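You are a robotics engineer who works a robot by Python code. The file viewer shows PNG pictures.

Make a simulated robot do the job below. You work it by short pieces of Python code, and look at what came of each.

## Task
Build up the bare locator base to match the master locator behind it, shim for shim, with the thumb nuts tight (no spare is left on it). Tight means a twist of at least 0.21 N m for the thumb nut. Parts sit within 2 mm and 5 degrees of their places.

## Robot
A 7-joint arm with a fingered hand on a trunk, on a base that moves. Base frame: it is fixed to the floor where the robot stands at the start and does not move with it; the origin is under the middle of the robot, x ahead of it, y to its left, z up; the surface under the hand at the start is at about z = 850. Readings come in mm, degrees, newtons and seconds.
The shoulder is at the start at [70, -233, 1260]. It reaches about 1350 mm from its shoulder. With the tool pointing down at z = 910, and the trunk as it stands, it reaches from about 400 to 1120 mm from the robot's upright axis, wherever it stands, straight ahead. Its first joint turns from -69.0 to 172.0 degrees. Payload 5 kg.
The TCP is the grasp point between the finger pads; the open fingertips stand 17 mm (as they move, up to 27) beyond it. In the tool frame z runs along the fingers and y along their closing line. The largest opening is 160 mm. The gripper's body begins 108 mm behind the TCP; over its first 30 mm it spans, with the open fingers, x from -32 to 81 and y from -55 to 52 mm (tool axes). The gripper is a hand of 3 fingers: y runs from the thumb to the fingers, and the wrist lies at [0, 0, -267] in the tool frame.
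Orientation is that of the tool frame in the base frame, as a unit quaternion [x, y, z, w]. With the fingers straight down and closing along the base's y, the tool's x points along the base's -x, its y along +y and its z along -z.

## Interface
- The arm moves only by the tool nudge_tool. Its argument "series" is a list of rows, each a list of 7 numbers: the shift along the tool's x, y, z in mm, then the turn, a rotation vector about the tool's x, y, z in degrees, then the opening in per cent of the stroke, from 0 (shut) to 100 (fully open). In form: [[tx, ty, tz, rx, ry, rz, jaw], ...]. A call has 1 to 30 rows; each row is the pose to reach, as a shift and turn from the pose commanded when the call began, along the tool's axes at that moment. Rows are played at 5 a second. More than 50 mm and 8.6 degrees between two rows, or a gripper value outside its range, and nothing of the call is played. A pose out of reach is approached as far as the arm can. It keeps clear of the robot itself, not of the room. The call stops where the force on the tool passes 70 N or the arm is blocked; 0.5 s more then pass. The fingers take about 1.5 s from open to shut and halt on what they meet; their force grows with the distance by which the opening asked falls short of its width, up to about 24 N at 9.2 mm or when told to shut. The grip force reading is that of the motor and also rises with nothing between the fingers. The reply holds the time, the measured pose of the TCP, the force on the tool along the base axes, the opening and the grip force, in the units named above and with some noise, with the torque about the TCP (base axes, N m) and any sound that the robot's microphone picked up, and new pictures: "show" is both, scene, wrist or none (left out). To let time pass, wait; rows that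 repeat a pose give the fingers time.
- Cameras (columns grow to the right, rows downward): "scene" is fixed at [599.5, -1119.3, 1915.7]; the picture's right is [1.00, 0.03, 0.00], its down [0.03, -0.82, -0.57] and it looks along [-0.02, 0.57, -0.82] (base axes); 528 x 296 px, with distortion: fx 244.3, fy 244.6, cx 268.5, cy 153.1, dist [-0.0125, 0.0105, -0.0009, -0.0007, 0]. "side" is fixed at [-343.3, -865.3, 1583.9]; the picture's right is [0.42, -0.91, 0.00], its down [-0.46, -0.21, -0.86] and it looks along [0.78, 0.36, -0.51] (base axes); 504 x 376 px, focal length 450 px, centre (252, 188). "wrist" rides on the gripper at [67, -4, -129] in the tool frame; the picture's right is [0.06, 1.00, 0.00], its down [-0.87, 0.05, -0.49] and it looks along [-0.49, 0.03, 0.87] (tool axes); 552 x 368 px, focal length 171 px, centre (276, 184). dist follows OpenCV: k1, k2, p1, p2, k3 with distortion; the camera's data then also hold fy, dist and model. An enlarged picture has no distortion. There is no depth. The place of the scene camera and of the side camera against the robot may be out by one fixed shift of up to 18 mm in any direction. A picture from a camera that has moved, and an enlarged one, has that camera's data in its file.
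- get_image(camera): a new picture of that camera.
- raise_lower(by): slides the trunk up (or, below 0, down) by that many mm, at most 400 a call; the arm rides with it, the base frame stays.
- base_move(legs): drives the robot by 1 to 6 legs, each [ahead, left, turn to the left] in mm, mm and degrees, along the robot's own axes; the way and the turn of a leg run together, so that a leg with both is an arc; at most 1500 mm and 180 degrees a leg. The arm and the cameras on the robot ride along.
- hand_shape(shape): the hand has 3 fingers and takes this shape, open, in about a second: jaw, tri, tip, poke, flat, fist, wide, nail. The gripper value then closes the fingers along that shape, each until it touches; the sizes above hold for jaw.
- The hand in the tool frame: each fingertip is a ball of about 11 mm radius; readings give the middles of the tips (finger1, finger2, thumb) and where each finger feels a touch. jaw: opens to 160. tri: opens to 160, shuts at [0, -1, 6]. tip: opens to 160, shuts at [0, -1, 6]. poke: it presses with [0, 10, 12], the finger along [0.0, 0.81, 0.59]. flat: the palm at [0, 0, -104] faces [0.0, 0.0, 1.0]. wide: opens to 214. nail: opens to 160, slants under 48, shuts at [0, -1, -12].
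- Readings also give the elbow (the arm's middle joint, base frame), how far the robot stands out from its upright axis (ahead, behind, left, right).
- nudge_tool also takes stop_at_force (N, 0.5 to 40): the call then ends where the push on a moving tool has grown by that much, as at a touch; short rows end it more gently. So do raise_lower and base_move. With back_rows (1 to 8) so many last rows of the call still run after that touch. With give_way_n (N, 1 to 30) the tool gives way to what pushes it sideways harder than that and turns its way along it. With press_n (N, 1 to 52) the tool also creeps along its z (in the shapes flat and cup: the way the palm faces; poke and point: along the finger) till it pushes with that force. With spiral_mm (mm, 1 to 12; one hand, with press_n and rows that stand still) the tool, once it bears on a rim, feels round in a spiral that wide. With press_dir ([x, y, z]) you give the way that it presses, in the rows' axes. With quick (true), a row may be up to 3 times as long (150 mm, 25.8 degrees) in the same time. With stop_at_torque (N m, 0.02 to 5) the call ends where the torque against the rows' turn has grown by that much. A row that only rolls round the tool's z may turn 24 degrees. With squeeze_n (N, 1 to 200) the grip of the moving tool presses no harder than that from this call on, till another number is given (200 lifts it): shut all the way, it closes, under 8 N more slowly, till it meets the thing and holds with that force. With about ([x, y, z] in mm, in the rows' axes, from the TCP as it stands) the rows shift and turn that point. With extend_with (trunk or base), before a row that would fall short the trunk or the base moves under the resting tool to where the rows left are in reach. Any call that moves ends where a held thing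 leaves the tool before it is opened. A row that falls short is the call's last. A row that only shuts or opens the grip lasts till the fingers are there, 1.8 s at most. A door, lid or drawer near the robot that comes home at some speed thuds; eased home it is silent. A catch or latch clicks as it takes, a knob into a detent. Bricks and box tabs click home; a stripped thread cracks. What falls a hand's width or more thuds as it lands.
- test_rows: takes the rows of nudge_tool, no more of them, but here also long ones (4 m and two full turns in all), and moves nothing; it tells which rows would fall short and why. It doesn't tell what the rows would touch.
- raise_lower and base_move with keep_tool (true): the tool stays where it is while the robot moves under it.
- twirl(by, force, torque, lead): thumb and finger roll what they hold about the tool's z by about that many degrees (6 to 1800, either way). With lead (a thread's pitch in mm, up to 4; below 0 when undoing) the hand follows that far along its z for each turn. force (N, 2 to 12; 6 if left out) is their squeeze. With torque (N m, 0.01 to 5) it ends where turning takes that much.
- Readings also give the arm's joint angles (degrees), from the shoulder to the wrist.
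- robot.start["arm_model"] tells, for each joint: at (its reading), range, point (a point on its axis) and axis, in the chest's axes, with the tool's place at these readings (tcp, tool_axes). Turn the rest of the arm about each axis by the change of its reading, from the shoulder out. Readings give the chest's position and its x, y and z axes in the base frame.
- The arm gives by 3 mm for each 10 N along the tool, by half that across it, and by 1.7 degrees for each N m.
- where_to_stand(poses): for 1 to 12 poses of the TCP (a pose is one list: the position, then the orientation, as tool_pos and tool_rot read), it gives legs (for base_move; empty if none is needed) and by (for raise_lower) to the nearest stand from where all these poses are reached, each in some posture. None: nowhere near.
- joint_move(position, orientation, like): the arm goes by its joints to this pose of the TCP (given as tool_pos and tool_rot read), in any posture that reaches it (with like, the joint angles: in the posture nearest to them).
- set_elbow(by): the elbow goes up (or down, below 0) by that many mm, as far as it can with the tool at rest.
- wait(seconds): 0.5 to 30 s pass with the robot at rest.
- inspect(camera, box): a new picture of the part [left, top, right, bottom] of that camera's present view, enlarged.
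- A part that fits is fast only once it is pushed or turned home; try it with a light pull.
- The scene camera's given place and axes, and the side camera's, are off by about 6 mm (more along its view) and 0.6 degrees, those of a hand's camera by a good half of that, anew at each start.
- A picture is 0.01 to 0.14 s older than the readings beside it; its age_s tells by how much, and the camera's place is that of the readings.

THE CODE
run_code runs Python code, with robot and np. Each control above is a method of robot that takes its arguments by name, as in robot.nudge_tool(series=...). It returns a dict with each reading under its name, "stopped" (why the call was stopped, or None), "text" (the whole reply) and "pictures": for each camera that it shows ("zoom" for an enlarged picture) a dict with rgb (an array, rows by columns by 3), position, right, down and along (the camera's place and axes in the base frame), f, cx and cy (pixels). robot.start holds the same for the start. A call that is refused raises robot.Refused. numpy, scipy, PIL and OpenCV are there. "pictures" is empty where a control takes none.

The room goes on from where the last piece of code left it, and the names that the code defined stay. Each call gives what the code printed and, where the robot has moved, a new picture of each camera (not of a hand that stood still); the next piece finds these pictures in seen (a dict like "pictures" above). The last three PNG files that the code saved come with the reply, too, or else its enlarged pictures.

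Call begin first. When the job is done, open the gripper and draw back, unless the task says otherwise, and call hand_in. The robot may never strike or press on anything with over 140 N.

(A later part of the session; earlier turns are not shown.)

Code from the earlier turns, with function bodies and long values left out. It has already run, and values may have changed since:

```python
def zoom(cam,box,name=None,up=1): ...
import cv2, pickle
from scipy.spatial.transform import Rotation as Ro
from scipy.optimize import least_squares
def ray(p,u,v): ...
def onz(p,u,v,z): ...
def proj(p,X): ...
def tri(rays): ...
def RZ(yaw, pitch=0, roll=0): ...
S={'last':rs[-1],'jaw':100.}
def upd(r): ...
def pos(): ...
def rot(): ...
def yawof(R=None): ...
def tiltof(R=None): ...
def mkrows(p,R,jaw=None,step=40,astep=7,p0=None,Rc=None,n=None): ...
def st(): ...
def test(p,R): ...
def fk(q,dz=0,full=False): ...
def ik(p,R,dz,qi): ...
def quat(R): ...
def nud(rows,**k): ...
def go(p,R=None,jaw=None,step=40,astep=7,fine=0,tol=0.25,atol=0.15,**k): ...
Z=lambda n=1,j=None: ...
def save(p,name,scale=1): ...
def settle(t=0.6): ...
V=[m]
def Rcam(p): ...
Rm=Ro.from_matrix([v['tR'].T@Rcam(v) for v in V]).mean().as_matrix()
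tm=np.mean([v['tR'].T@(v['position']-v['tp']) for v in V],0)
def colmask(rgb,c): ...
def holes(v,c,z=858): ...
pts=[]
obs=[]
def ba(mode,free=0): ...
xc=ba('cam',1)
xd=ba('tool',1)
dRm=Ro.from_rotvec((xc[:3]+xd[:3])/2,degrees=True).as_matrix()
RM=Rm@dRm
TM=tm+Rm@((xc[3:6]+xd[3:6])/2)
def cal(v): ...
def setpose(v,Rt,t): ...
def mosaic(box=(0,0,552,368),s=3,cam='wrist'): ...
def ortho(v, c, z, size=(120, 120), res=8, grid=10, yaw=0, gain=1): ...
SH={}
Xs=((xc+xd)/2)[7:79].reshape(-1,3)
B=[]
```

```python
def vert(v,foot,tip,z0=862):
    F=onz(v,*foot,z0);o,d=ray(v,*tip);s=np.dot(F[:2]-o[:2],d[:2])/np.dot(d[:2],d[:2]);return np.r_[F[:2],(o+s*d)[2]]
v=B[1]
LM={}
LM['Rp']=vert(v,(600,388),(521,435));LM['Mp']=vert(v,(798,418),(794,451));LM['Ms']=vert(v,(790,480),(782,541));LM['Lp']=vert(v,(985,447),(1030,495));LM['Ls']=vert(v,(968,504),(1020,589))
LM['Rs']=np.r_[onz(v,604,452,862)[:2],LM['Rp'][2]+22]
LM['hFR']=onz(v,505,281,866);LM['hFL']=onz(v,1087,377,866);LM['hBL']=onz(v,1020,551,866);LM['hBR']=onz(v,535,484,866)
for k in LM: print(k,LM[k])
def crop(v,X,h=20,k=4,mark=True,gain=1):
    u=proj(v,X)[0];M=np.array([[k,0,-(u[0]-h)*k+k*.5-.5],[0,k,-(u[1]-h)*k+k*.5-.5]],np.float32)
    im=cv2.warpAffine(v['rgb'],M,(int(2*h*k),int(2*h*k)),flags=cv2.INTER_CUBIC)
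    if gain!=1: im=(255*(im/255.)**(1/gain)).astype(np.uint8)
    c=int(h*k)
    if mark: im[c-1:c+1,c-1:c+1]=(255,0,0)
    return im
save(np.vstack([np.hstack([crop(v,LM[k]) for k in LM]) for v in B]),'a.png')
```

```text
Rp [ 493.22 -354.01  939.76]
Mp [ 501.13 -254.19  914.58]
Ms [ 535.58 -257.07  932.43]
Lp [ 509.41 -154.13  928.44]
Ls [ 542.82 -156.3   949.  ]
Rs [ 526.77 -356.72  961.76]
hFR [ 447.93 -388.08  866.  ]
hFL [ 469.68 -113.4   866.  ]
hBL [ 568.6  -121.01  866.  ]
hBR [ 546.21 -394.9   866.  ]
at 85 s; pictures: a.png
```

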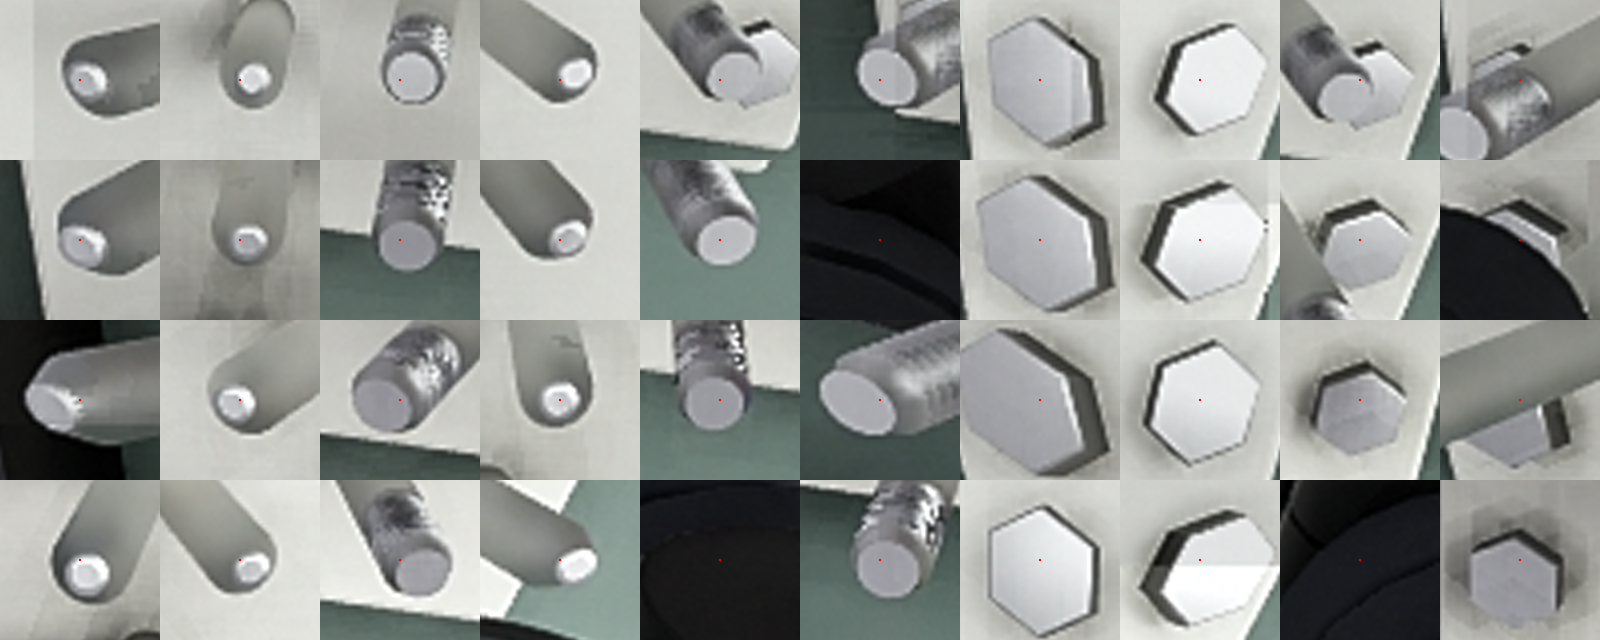

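```python
names=list(LM)
rd=[{'Rp':(86,80),'Mp':(254,78),'Ms':(412,77),'Lp':(576,73),'Ls':(731,77),'Rs':(883,80),'hFR':(1036,81),'hFL':(1217,81)},
{'Rp':(81,245),'Mp':(246,241),'Ms':(408,245),'Lp':(569,240),'Ls':(723,242),'hFR':(1036,241),'hFL':(1206,246),'hBL':(1366,250)},
{'Rp':(50,404),'Mp':(235,403),'Ms':(380,402),'Lp':(559,399),'Ls':(714,404),'Rs':(858,403),'hFL':(1206,407),'hBL':(1360,414)},
{'Rp':(87,574),'Mp':(253,567),'Ms':(422,571),'Lp':(576,565),'Rs':(887,570),'hFR':(1040,574),'hFL':(1216,573),'hBR':(1514,580)}]
OB=[]
for i,d in enumerate(rd):
    for k,(a,b) in d.items():
        OB.append((i,k,proj(B[i],LM[k])[0]+np.array([a-80-160*names.index(k),b-80-160*i])/4))
def pert(v,e):
    return setpose(v,Ro.from_rotvec(e[3:],degrees=True).as_matrix()@v['Rt'],v['t']+e[:3])
def bundle(Vs,OB,L0,extra=None,sp=0.5,sr=0.05,spx=0.3):
    nm=list(L0);n=len(nm)
    def f(x):
        X=dict(zip(nm,x[:3*n].reshape(-1,3)));E=x[3*n:].reshape(-1,6);W=[pert(v,e) for v,e in zip(Vs,E)]
        out=[(proj(W[i],X[k])[0]-uv)/spx for i,k,uv in OB]+[(E/[sp,sp,sp,sr,sr,sr]).ravel()]
        if extra: out.append(extra(X))
        return np.concatenate(out)
    s=least_squares(f,np.r_[np.array([L0[k] for k in nm]).ravel(),np.zeros(6*len(Vs))],loss='soft_l1')
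    print('rms px',np.sqrt(np.mean(s.fun[:2*len(OB)]**2))*spx);E=s.x[3*n:].reshape(-1,6);print(E)
    return dict(zip(nm,s.x[:3*n].reshape(-1,3))),[pert(v,e) for v,e in zip(Vs,E)]
LM2,B2=bundle(B,OB,LM,extra=lambda X:np.array([X['hBR'][2]-X['hFR'][2],X['hBL'][2]-X['hFL'][2]])*5)
for k in LM2: print(k,LM2[k])
for s in 'RML':
    d=LM2[s+'s']-LM2[s+'p'];print(s,np.hypot(*d[:2]),np.degrees(np.arctan2(d[1],d[0])),d[2])
for a,b in [('Rp','Mp'),('Mp','Lp'),('Rs','Ms'),('Ms','Ls'),('hFR','hFL')]:
    d=LM2[b]-LM2[a];print(a,b,np.hypot(*d[:2]),np.degrees(np.arctan2(-d[0],d[1])),d[2])
```

```text
rms px 0.2869527573324757
[[ 0.31 -0.7  -0.28  0.02 -0.01 -0.04]
 [ 0.03 -0.03  0.86 -0.   -0.03  0.04]
 [ 0.1   0.33 -0.73  0.01  0.02  0.04]
 [-0.65  0.17  0.25 -0.02  0.02 -0.02]]
Rp [ 492.97 -352.63  943.17]
Mp [ 500.66 -253.19  917.21]
Ms [ 533.42 -256.04  938.32]
Lp [ 508.3  -154.28  931.5 ]
Ls [ 541.72 -156.87  951.72]
Rs [ 526.25 -355.69  963.7 ]
hFR [ 448.41 -387.31  869.44]
hFL [ 469.98 -113.31  869.7 ]
hBL [ 568.75 -121.11  869.72]
hBR [ 547.26 -394.99  869.44]
R 33.42030598733196 -5.25652813441407 20.53055457652158
M 32.88766297694438 -4.977499755125139 21.11593034223563
L 33.520086018619814 -4.428097005681567 20.217556980502877
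Rp Mp 99.7348161162641 -4.424322196081818 -25.963850266523423
Mp Lp 99.20912964856308 -4.418034955480989 14.293932925292893
Rs Ms 99.9041115228683 -4.119988570922247 -25.378474500809375
Ms Ls 99.52638886549832 -4.783015719308659 13.395559563560141
hFR hFL 274.84990471588264 -4.502267709364495 0.25932556884845326
at 85 s; pictures: none, as the robot has not moved
```

```python
YAW=-4.5
U=np.array([np.cos(np.radians(YAW)),np.sin(np.radians(YAW)),0]);VV=np.array([-U[1],U[0],0])
MS=np.array([533.7,-256.1,0])
STUD={'R':MS-99.6*VV+[0,0,963.7],'M':MS+[0,0,938.3],'L':MS+99.6*VV+[0,0,951.7]}
PIN={k:STUD[k]-33*U-[0,0,20.6] for k in STUD}
MV=[]
go([560,-260,1100],0)
for p,y in [((660,-270,1100),0),((780,-275,1130),0)]:
    go(p,y);settle();st();MV.append(mosaic((92,0,460,368),s=4.5))
save(MV[0],'a.png',.7);save(MV[1],'b.png',.7)
```

```text
t 87.3 pos [ 662.  -268.3 1098.6] yaw 0.23 tilt [-0.11  0.11] F [-0.3, -0.4, -0.3] T [-0.01, -0.02, -0.02] op 159.9 gf 0.1 J [113.0, 46.3, -120.0, 119.3, -71.2, 7.3, 70.0]
Traceback (most recent call last):
  File "code19", line 10, in <module>
    go(p,y);settle();st();MV.append(mosaic((92,0,460,368),s=4.5))
                                    ~~~~~~^^^^^^^^^^^^^^^^^^^^^^
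  File "code16", line 23, in mosaic
    p=robot.inspect(camera=cam,box=[float(x0+i*w),float(y0+j*h),float(x0+(i+1)*w),float(y0+(j+1)*h)])['pictures']['zoom']
      ~~~~~~~~~~~~~^^^^^^^^^^^^^^^^^^^^^^^^^^^^^^^^^^^^^^^^^^^^^^^^^^^^^^^^^^^^^^^^^^^^^^^^^^^^^^^^^^
Refused: -40.88888888888886 is not a number from 0 to 368
at 87 s; pictures: scene, wrist, side
```

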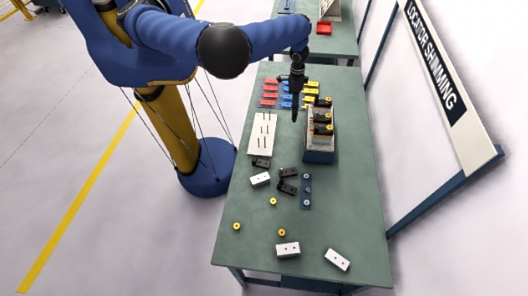

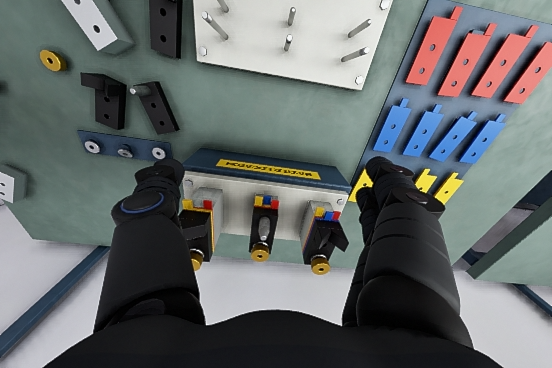

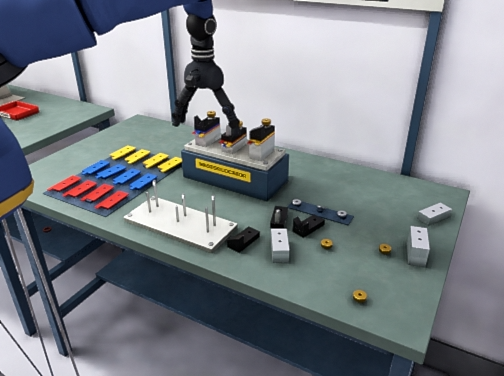

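```python
MV=[mosaic((170,170,354,292),s=6)]
go([640,-265,1050],RZ(-4.5,-30));settle();st();MV.append(mosaic((170,120,354,242),s=6))
save(MV[0],'a.png',1.3);save(MV[1],'b.png',1.3)
```

```text
t 89.6 pos [ 641.7 -265.1 1048.3] yaw -4.49 tilt [28.62 -1.87] F [-0.1, 0.4, 0.5] T [-0.01, -0.01, 0.01] op 159.9 gf 0.0 J [106.9, 49.7, -124.1, 136.9, -65.4, -37.7, 85.9]
at 90 s; pictures: scene, wrist, side, a.png, b.png
```

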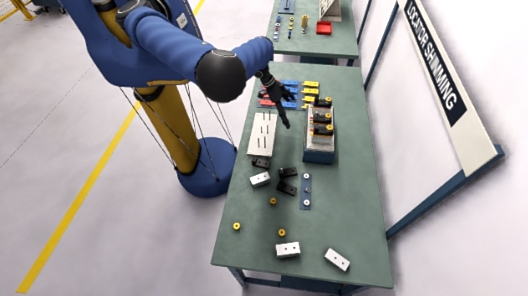

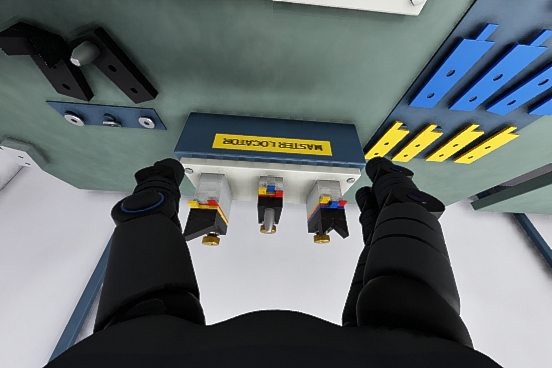

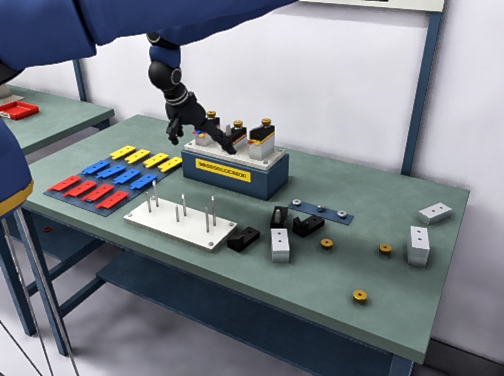

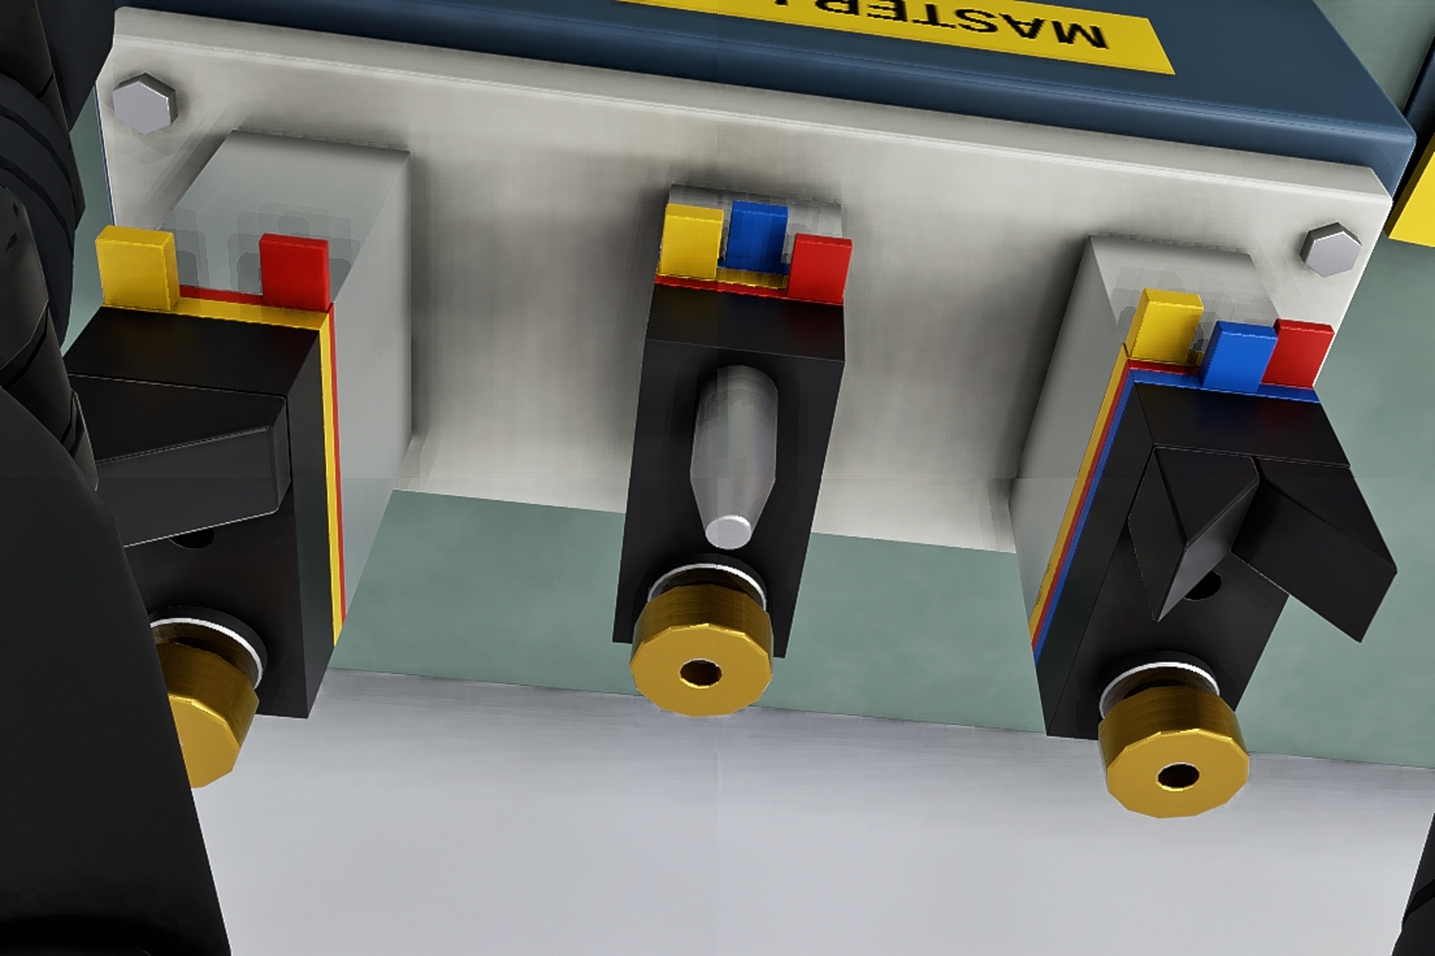

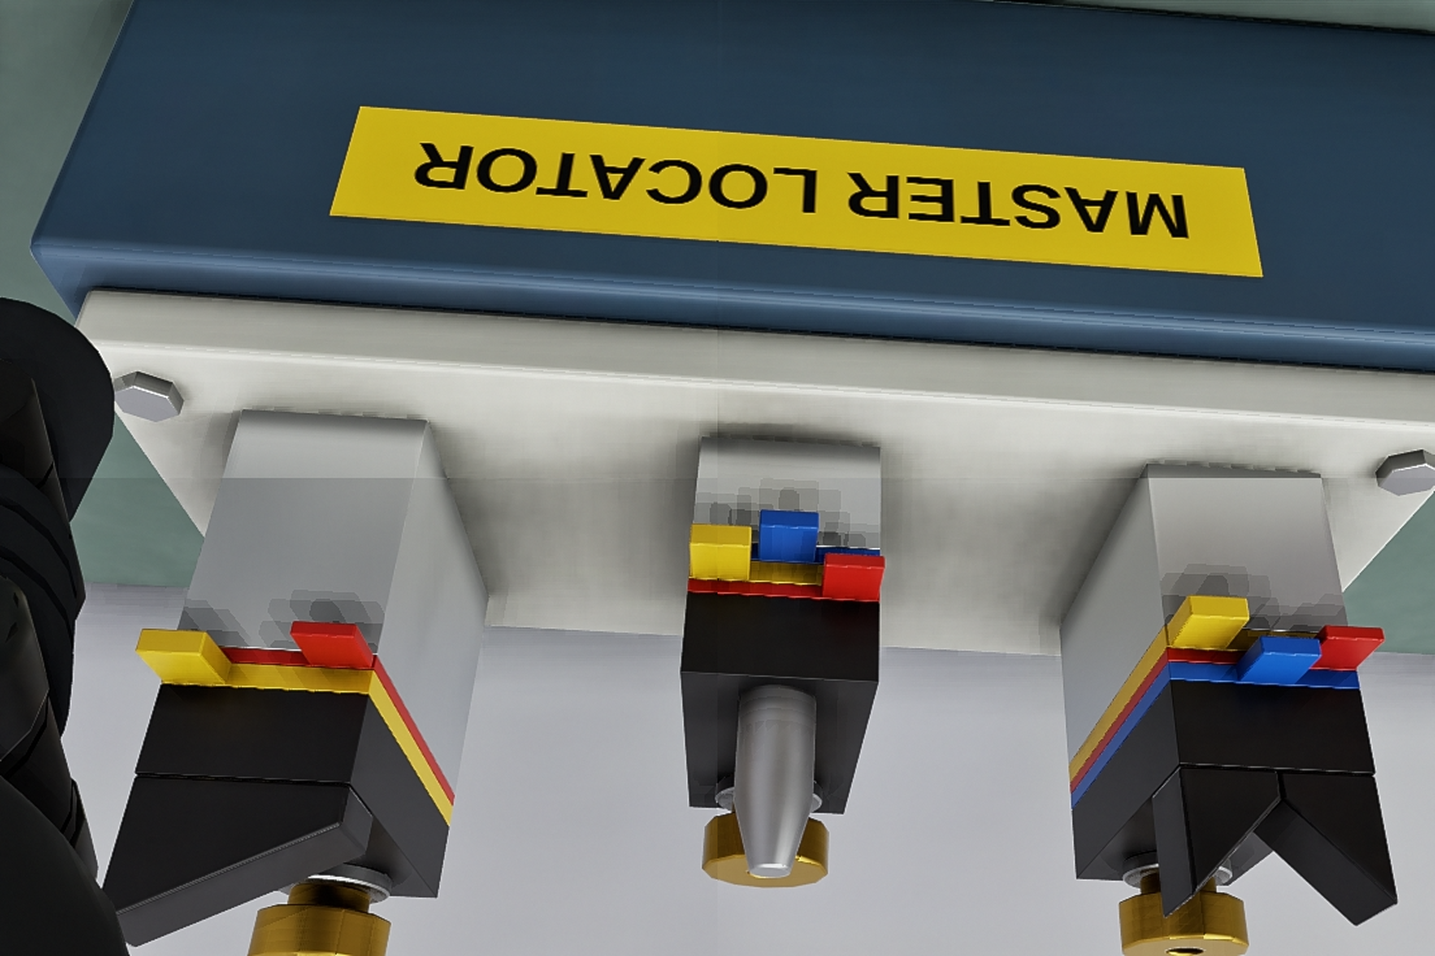

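```python
go([600,-300,1080],0)
PV=[]
for p,y in [((540,-500,1020),0),((650,-560,1020),0),((720,-580,1000),0),((520,-720,1020),0),((680,-820,1030),0),((800,-850,1030),0)]:
    go(p,y);settle();st();PV.append(mosaic((0,0,552,245)))
save(np.vstack([PV[0]['rgb'],PV[1]['rgb']]),'a.png');save(np.vstack([PV[2]['rgb'],PV[3]['rgb']]),'b.png');save(np.vstack([PV[4]['rgb'],PV[5]['rgb']]),'c.png')
```

```text
t 93.6 pos [ 540.9 -498.9 1018.4] yaw -0.11 tilt [0.11 0.11] F [0.1, -0.2, 0.0] T [-0.04, 0.01, 0.01] op 159.9 gf 0.1 J [116.0, 74.8, -130.3, 124.1, -73.8, -3.2, 46.6]
t 95.5 pos [ 648.5 -560.2 1021.9] yaw -0.11 tilt [0.   0.11] F [-1.1, 0.0, 1.2] T [0.0, 0.02, 0.03] op 159.9 gf 0.1 J [113.0, 69.2, -128.3, 106.9, -71.8, 2.5, 35.6]
t 97.5 pos [ 722.1 -579.   999.6] yaw 0.34 tilt [ 0.   -0.34] F [0.3, 0.0, 0.7] T [0.0, 0.0, -0.01] op 159.9 gf 0.0 J [110.1, 62.1, -130.1, 95.6, -67.2, 6.5, 31.2]
t 100.1 pos [ 519.6 -718.6 1020.7] yaw -0.00 tilt [0.   0.11] F [0.4, 0.2, -0.4] T [0.0, 0.0, 0.03] op 159.9 gf 0.0 J [113.3, 90.4, -121.4, 106.2, -82.1, -2.7, 15.7]
t 102.9 pos [ 681.1 -821.6 1028.8] yaw -0.00 tilt [0.11 0.11] F [-0.5, 0.0, 0.2] T [0.03, -0.03, -0.03] op 159.9 gf 0.1 J [108.5, 72.9, -123.4, 75.4, -76.0, 8.8, 2.1]
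t 105.3 pos [ 798.4 -850.9 1029.4] yaw -0.00 tilt [0.11 0.11] F [-0.4, -1.1, 0.1] T [0.0, 0.02, -0.04] op 159.9 gf 0.2 J [100.4, 57.1, -124.1, 49.2, -73.6, 20.5, -6.5]
at 105 s; pictures: scene, wrist, side, a.png, b.png, c.png
```

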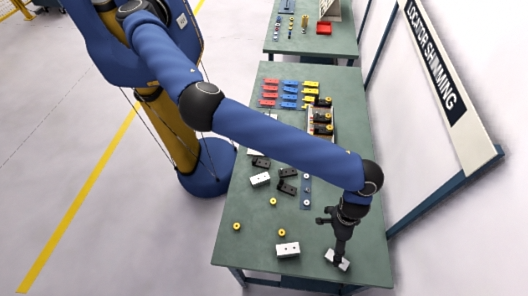

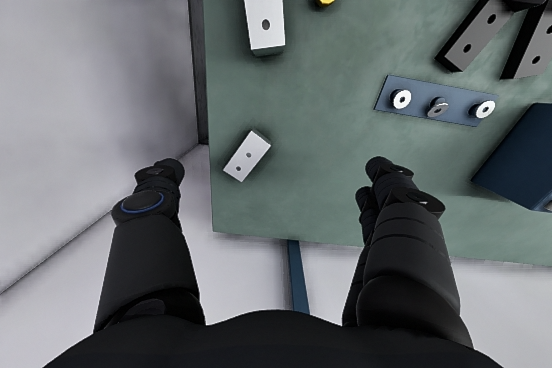

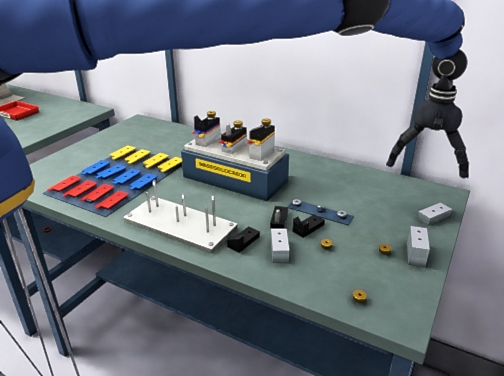

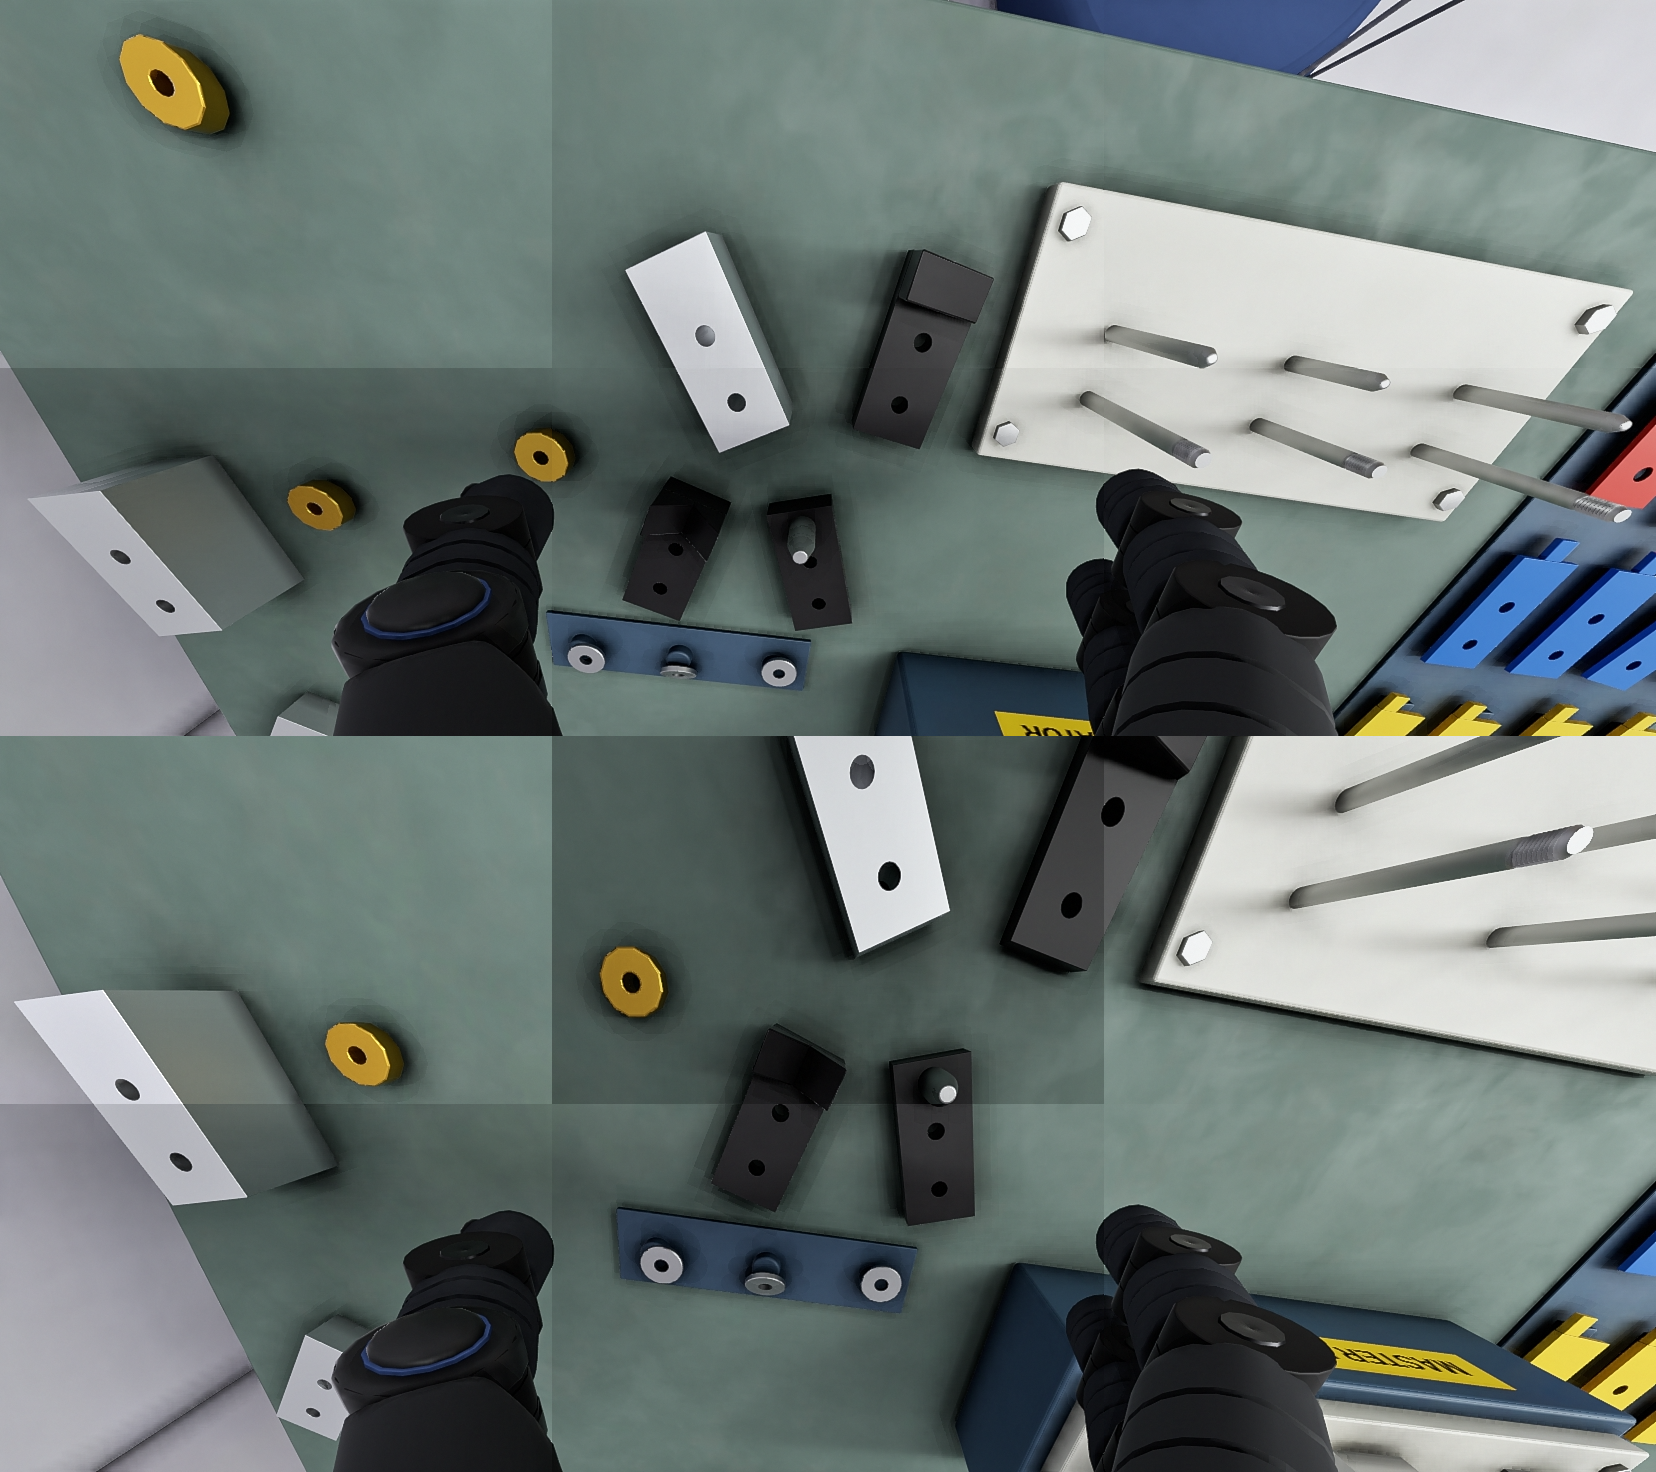

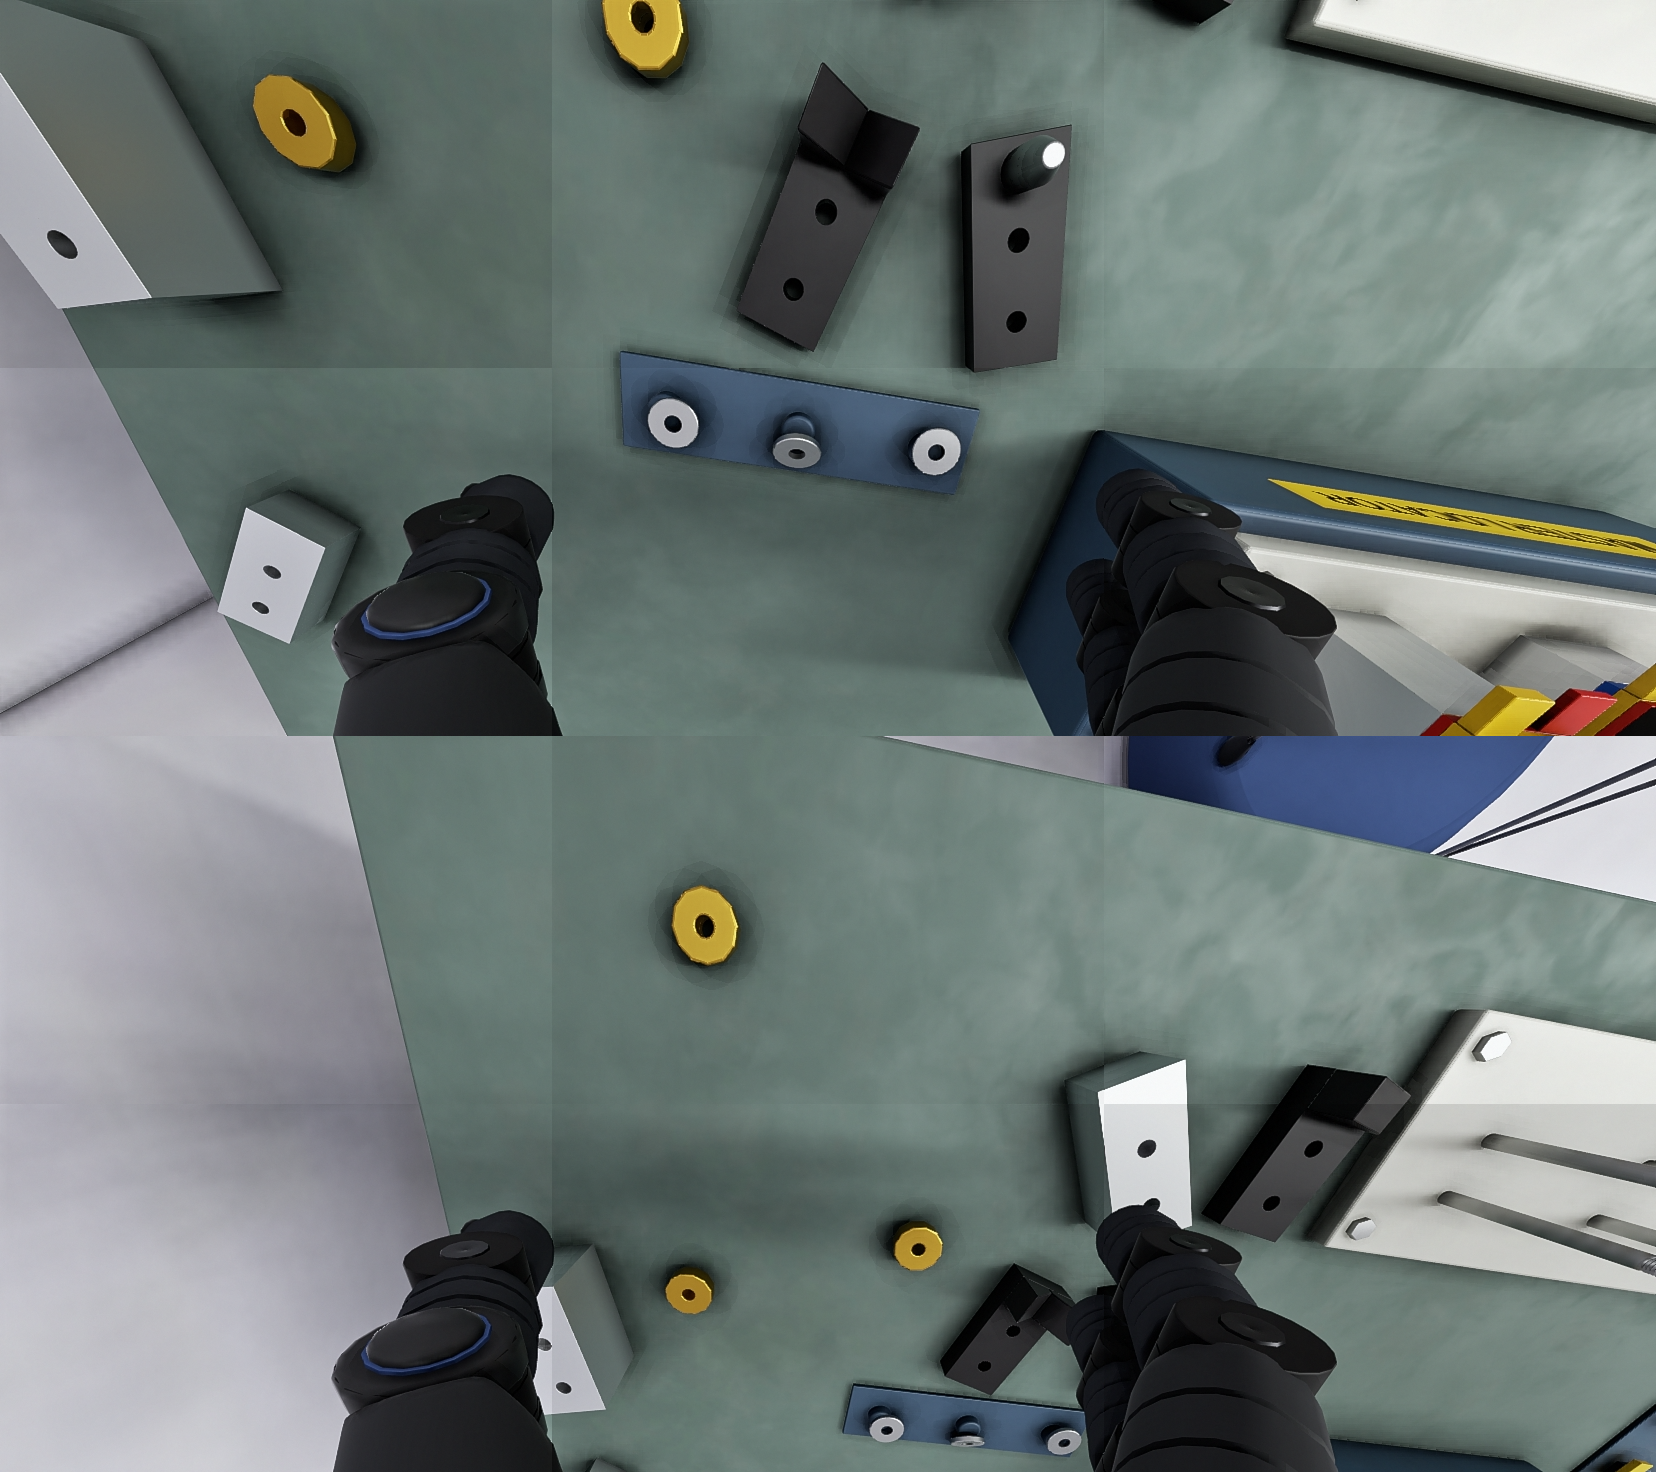

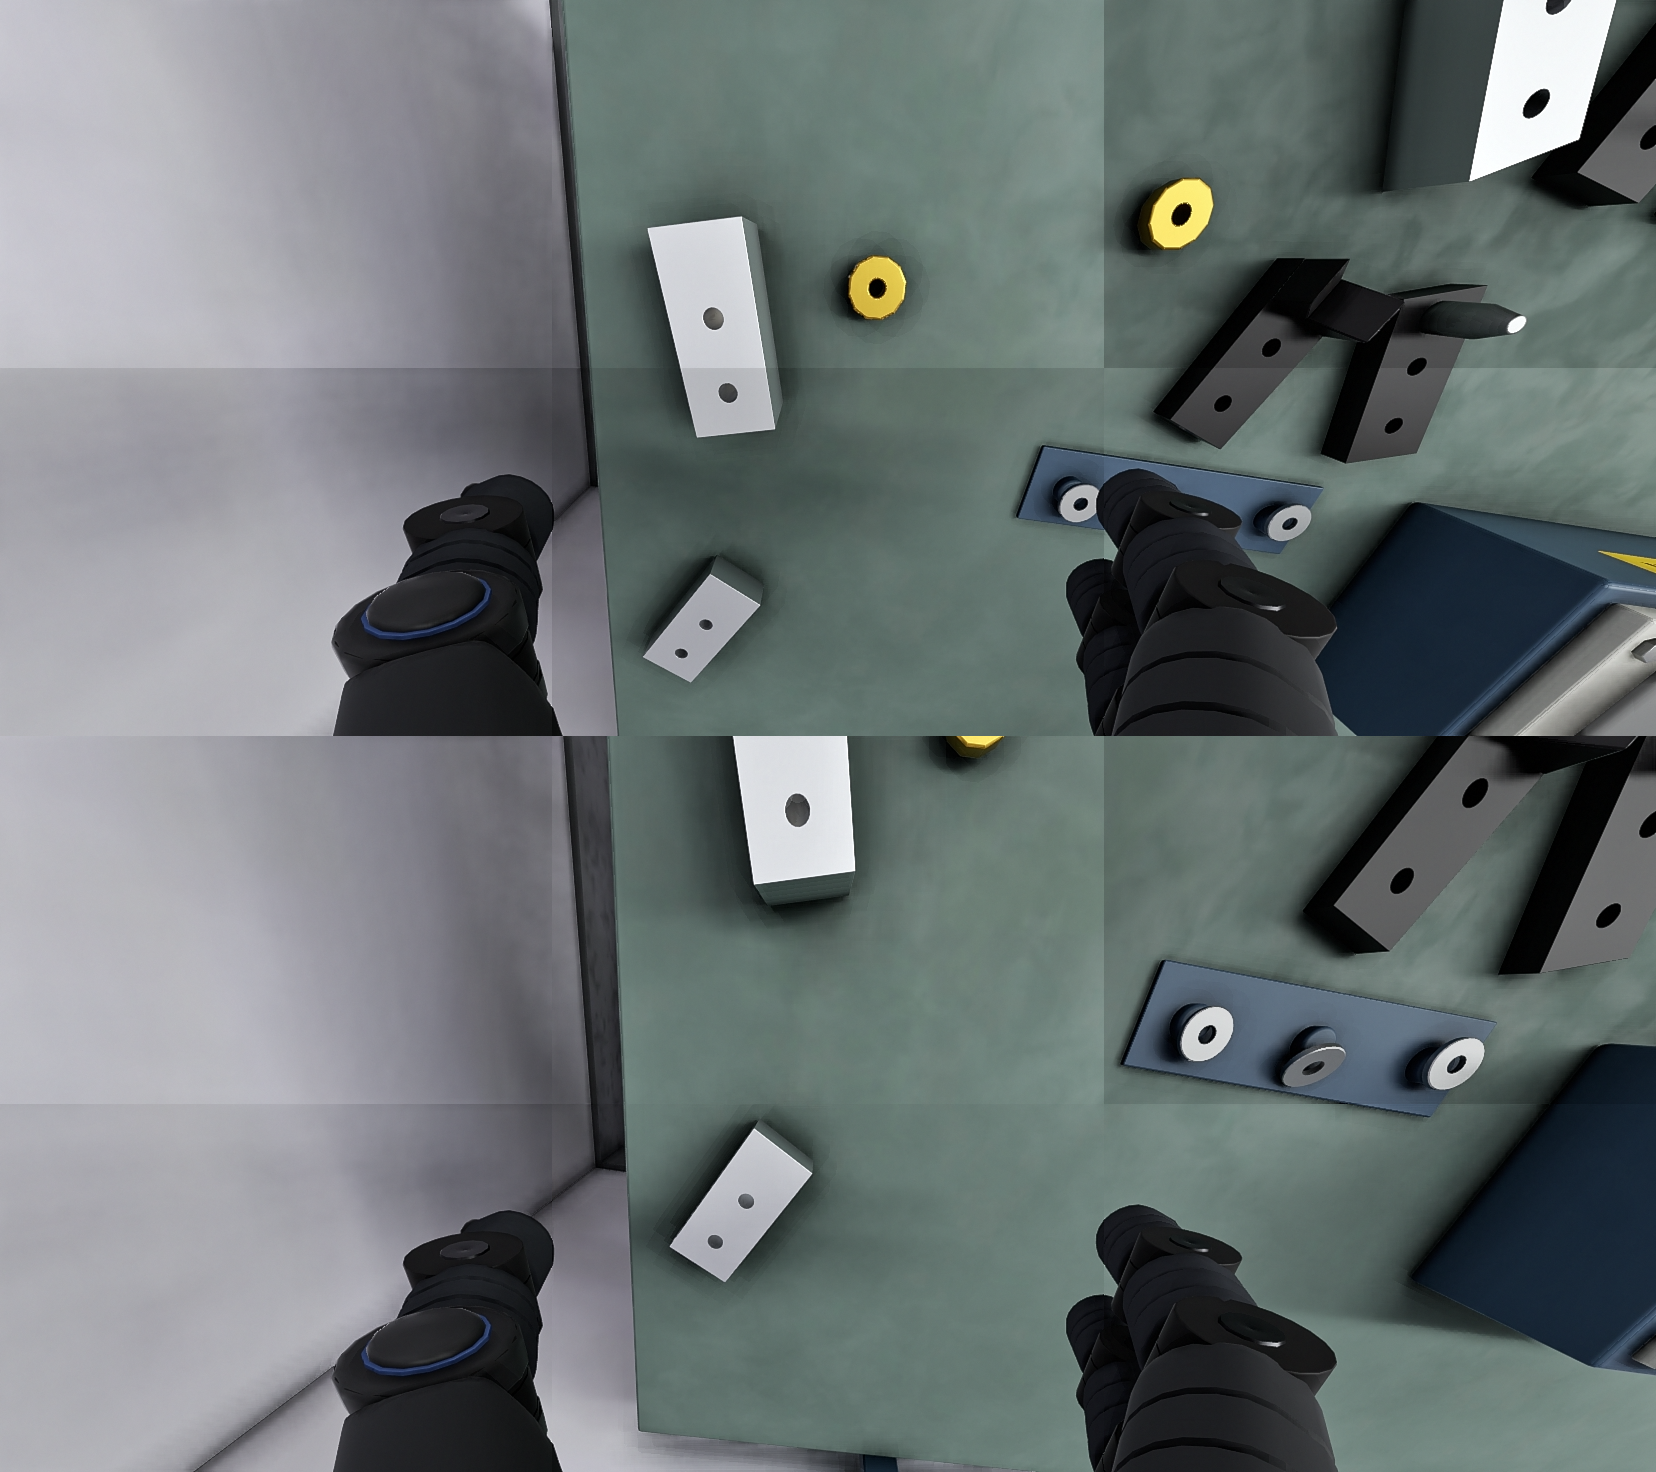

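```python
H=736
D={
'rM_f':{0:(705,335),1:(862,772-H),3:(1147,1148-H)},
'rM_b':{0:(737,402),1:(889,876-H),4:(1536,103)},
'rM_c1':{0:(706,232),3:(1186,1060-H)},
'rM_c2':{0:(625,270),3:(1098,1092-H)},
'rM_c3':{0:(720,452),1:(859,953-H),4:(1470,181)},
'rM_c4':{0:(789,424),1:(949,910-H),4:(1580,139)},
'rT_f':{0:(120,556),1:(127,1089-H),4:(713,318)},
'rT_b':{0:(165,606),1:(181,1162-H),2:(62,244),4:(728,393),5:(797,810-H),3:(563,1388-H)},
'rT_c3':{0:(160,636),1:(173,1205-H),4:(697,437),5:(754,885-H)},
'rT_c4':{0:(221,630),1:(247,1196-H),4:(775,428),5:(855,870-H)},
'rT_bot4':{0:(302,580),1:(337,1166-H),2:(281,290),3:(633,1356-H)},
'rS_f':{2:(272,572),4:(706,624),5:(746,1201-H),1:(324,1384-H)},
'rS_b':{2:(260,608),4:(681,653),5:(715,1241-H),1:(313,1412-H)},
'W_f':{0:(923,342),1:(1113,811-H),3:(1313,1148-H)},
'W_b':{0:(899,405),1:(1071,905-H),3:(1271,1203-H)},
'V_f':{0:(676,549),1:(780,1113-H),2:(826,211),4:(1271,347),5:(1475,793-H)},
'V_b':{0:(660,588),1:(756,1167-H),2:(793,289),4:(1223,403),5:(1402,881-H)},
'P_f':{1:(936,1131-H),2:(1018,240),4:(1417,366)},
'P_b':{0:(818,604),1:(939,1189-H),2:(1016,321),4:(1394,425),5:(1608,915-H)},
'P_tip':{0:(800,556),1:(947,1094-H),2:(1053,154),4:(1517,324)},
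'n1':{0:(541,457),1:(631,982-H),2:(642,18),3:(918,1249-H),4:(1181,214)},
'n2':{0:(315,508),1:(357,1055-H),2:(293,123),3:(688,1294-H),4:(877,288)},
'n3':{0:(161,83),3:(704,926-H)},
'w1':{0:(779,673),1:(881,1285-H),2:(936,452),4:(1289,523),5:(1456,1064-H)},
'w2':{1:(765,1286-H),2:(797,453),5:(1313,1068-H)},
'w3':{0:(586,659),1:(661,1265-H),2:(673,424),4:(1080,503),5:(1207,1034-H)},
'hFR':{0:(1075,223),3:(1494,1046-H)},'hBR':{0:(1006,433),1:(1196,947-H),3:(1363,1228-H)},
}
OB2=[(i,k,np.array(uv)+.5) for k,d in D.items() for i,uv in d.items()]
L0={k:tri([ray(PV[i],*uv) for i,uv in d.items()])[0] for k,d in D.items()}
PT2,PV2=bundle(PV,OB2,L0,spx=.6)
for k in PT2: print(k,PT2[k],L0[k]-PT2[k])
PART={}
for n in ['rM','rT','rS','W','V','P']:
    a,b=PT2[n+'_f'],PT2[n+'_b'];d=b-a;PART[n]=(a,np.degrees(np.arctan2(d[1],d[0])));print(n,a,'yaw',PART[n][1].round(1),np.linalg.norm(d).round(2))
a,y=PART['rM'];Rz=Ro.from_euler('z',y,degrees=True).as_matrix()
for k in range(1,5): print(Rz.T@(PT2['rM_c%d'%k]-a))
```

```text
rms px 0.27908653092190655
[[-0.06  0.11  0.07  0.01  0.02  0.02]
 [-0.03 -0.48 -0.18 -0.06 -0.02 -0.01]
 [ 0.17  0.19  0.35 -0.    0.01  0.03]
 [-0.18 -0.38 -0.65  0.01  0.01 -0.03]
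 [ 0.    0.17  0.42  0.02 -0.01 -0.04]
 [ 0.09  0.22 -0.11  0.   -0.    0.01]]
rM_f [ 504.82 -556.19  888.79] [-0.17  0.07  0.72]
rM_b [ 534.57 -542.12  888.15] [-0.21 -0.1  -0.64]
rM_c1 [ 463.5  -553.75  889.38] [-0.07 -0.12  0.84]
rM_c2 [ 480.23 -590.    889.2 ] [-0.11 -0.03  0.75]
rM_c3 [ 561.22 -551.49  888.54] [-0.21 -0.11 -0.76]
rM_c4 [ 544.02 -515.88  888.69] [-0.22 -0.04 -0.57]
rT_f [ 636.46 -875.38  904.73] [-0.12 -0.48 -0.56]
rT_b [ 669.1  -869.45  904.96] [-0.17 -0.16 -0.04]
rT_c3 [ 692.32 -885.55  904.66] [-0.18 -0.39 -0.4 ]
rT_c4 [ 684.9  -846.43  904.85] [-0.19 -0.36 -0.35]
rT_bot4 [ 685.05 -846.21  850.69] [-0.43  0.34  0.44]
rS_f [ 834.39 -893.62  874.96] [-0.1  -0.56 -0.78]
rS_b [ 861.51 -912.48  874.94] [-0.05 -0.6  -0.8 ]
W_f [ 503.22 -450.01  866.67] [-0.11 -0.22  0.78]
W_b [ 535.55 -458.    867.33] [-0.22 -0.23  0.85]
V_f [ 633.97 -585.28  866.61] [-0.23 -0.25 -0.38]
V_b [ 664.46 -597.92  866.74] [-0.28 -0.27 -0.38]
P_f [ 637.75 -500.82  866.54] [-0.24  0.34 -1.46]
P_b [ 669.76 -493.58  866.82] [-0.25 -0.34 -0.12]
P_tip [ 613.31 -506.66  902.44] [-0.22 -0.15 -0.57]
n1 [ 579.28 -657.71  865.42] [-0.18 -0.13 -0.13]
n2 [ 620.81 -799.38  865.9 ] [-0.14 -0.2  -0.29]
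n3 [ 426.02 -779.7   866.31] [-0.02  0.01  0.17]
w1 [ 735.93 -518.64  864.52] [-0.2  -0.25 -0.48]
w2 [ 742.95 -592.54  863.02] [-0.24 -0.11 -0.41]
w3 [ 731.41 -657.4   864.48] [-0.2  -0.38 -0.51]
hFR [ 447.71 -388.96  868.59] [-0.05 -0.93  1.25]
hBR [ 546.76 -396.4   868.33] [-0.32 -0.57  1.01]
rM [ 504.82 -556.19  888.79] yaw 25.3 32.92
rT [ 636.46 -875.38  904.73] yaw 10.3 33.18
rS [ 834.39 -893.62  874.96] yaw -34.8 33.03
W [ 503.22 -450.01  866.67] yaw -13.9 33.31
V [ 633.97 -585.28  866.61] yaw -22.5 33.01
P [ 637.75 -500.82  866.54] yaw 12.8 32.82
[-36.31  19.87   0.59]
[-36.68 -20.06   0.41]
[ 53.   -19.86  -0.26]
[52.68 19.68 -0.1 ]
at 105 s; pictures: none, as the robot has not moved
```

```python
def dirv(y): return np.array([np.cos(np.radians(y)),np.sin(np.radians(y)),0])
a,y=PART['rS'];G=a+8*dirv(y);G[2]=872
print(G,test(G,RZ(y)))
print(test(G+[0,0,60],RZ(y)))
for j in [50,38,25]:
    S['jaw']=j;r=nud(Z(3));print(j,r['opening'],r['fingertips'])
print(r['text'])
zoom('side',[370,60,490,200],'a.png',2)
```

```text
[ 840.96 -898.19  872.  ] would fall short: row 1 (row 1: joint 3 at its end (1 is at the shoulder); short by 21.0 mm and 4.0 degrees; another posture of the arm reaches the last pose; with extend_with the robot looks for a place from which the rows are in reach)
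fingertips at the last pose, as now bent (base frame): [[879.0, -816.0, 867.0], [904.0, -833.0, 867.0], [787.0, -974.0, 869.0]]
every row is in reach
fingertips at the last pose, as now bent (base frame): [[879.0, -816.0, 927.0], [904.0, -833.0, 927.0], [787.0, -974.0, 929.0]]
50 78.4 [[15.0, 50.1, 6.3], [-15.1, 50.5, 5.9], [-0.3, -50.3, 5.2]]
38 60.8 [[15.0, 40.5, 5.7], [-14.3, 41.0, 5.9], [-0.6, -42.4, 5.2]]
25 38.9 [[15.2, 29.9, 6.6], [-14.9, 29.6, 5.8], [0.4, -31.5, 4.7]]
clock: 110.8
tool_pos: [798.4, -851.0, 1029.5]
tool_rot: [0.0, 1.0, 0.001, 0.001]
wrist_force: [-0.1, -0.1, 0.3]
mean force: [-0.08, 0.04, 0.0]
wrist_torque: [0.01, 0.04, 0.01]
opening: 38.9
gripper_force: 0.0
shape: jaw
fingertips: [[15.2, 29.9, 6.6], [-14.9, 29.6, 5.8], [0.4, -31.5, 4.7]]
joint angles: [100.4, 57.1, -124.1, 49.2, -73.6, 20.5, -6.5]
elbow: [399.9, -687.8, 1491.5]
joints allow a turn about the tool's z of: [180.0, -170.0]
trunk travel left (down, up): [-840.0, 100.0]
robot x, y, heading: [-0.7, 1.3, 0.3]
stands out: [854.0, 280.0, 280.0, 934.0]
chest position: [6.5, -9.8, 1450.9]
chest axes: [[1.0, 0.0, -0.0044], [0.0, 1.0, 0.0065], [0.0044, -0.0065, 1.0]]
at 111 s; pictures: scene, wrist, side, a.png
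```

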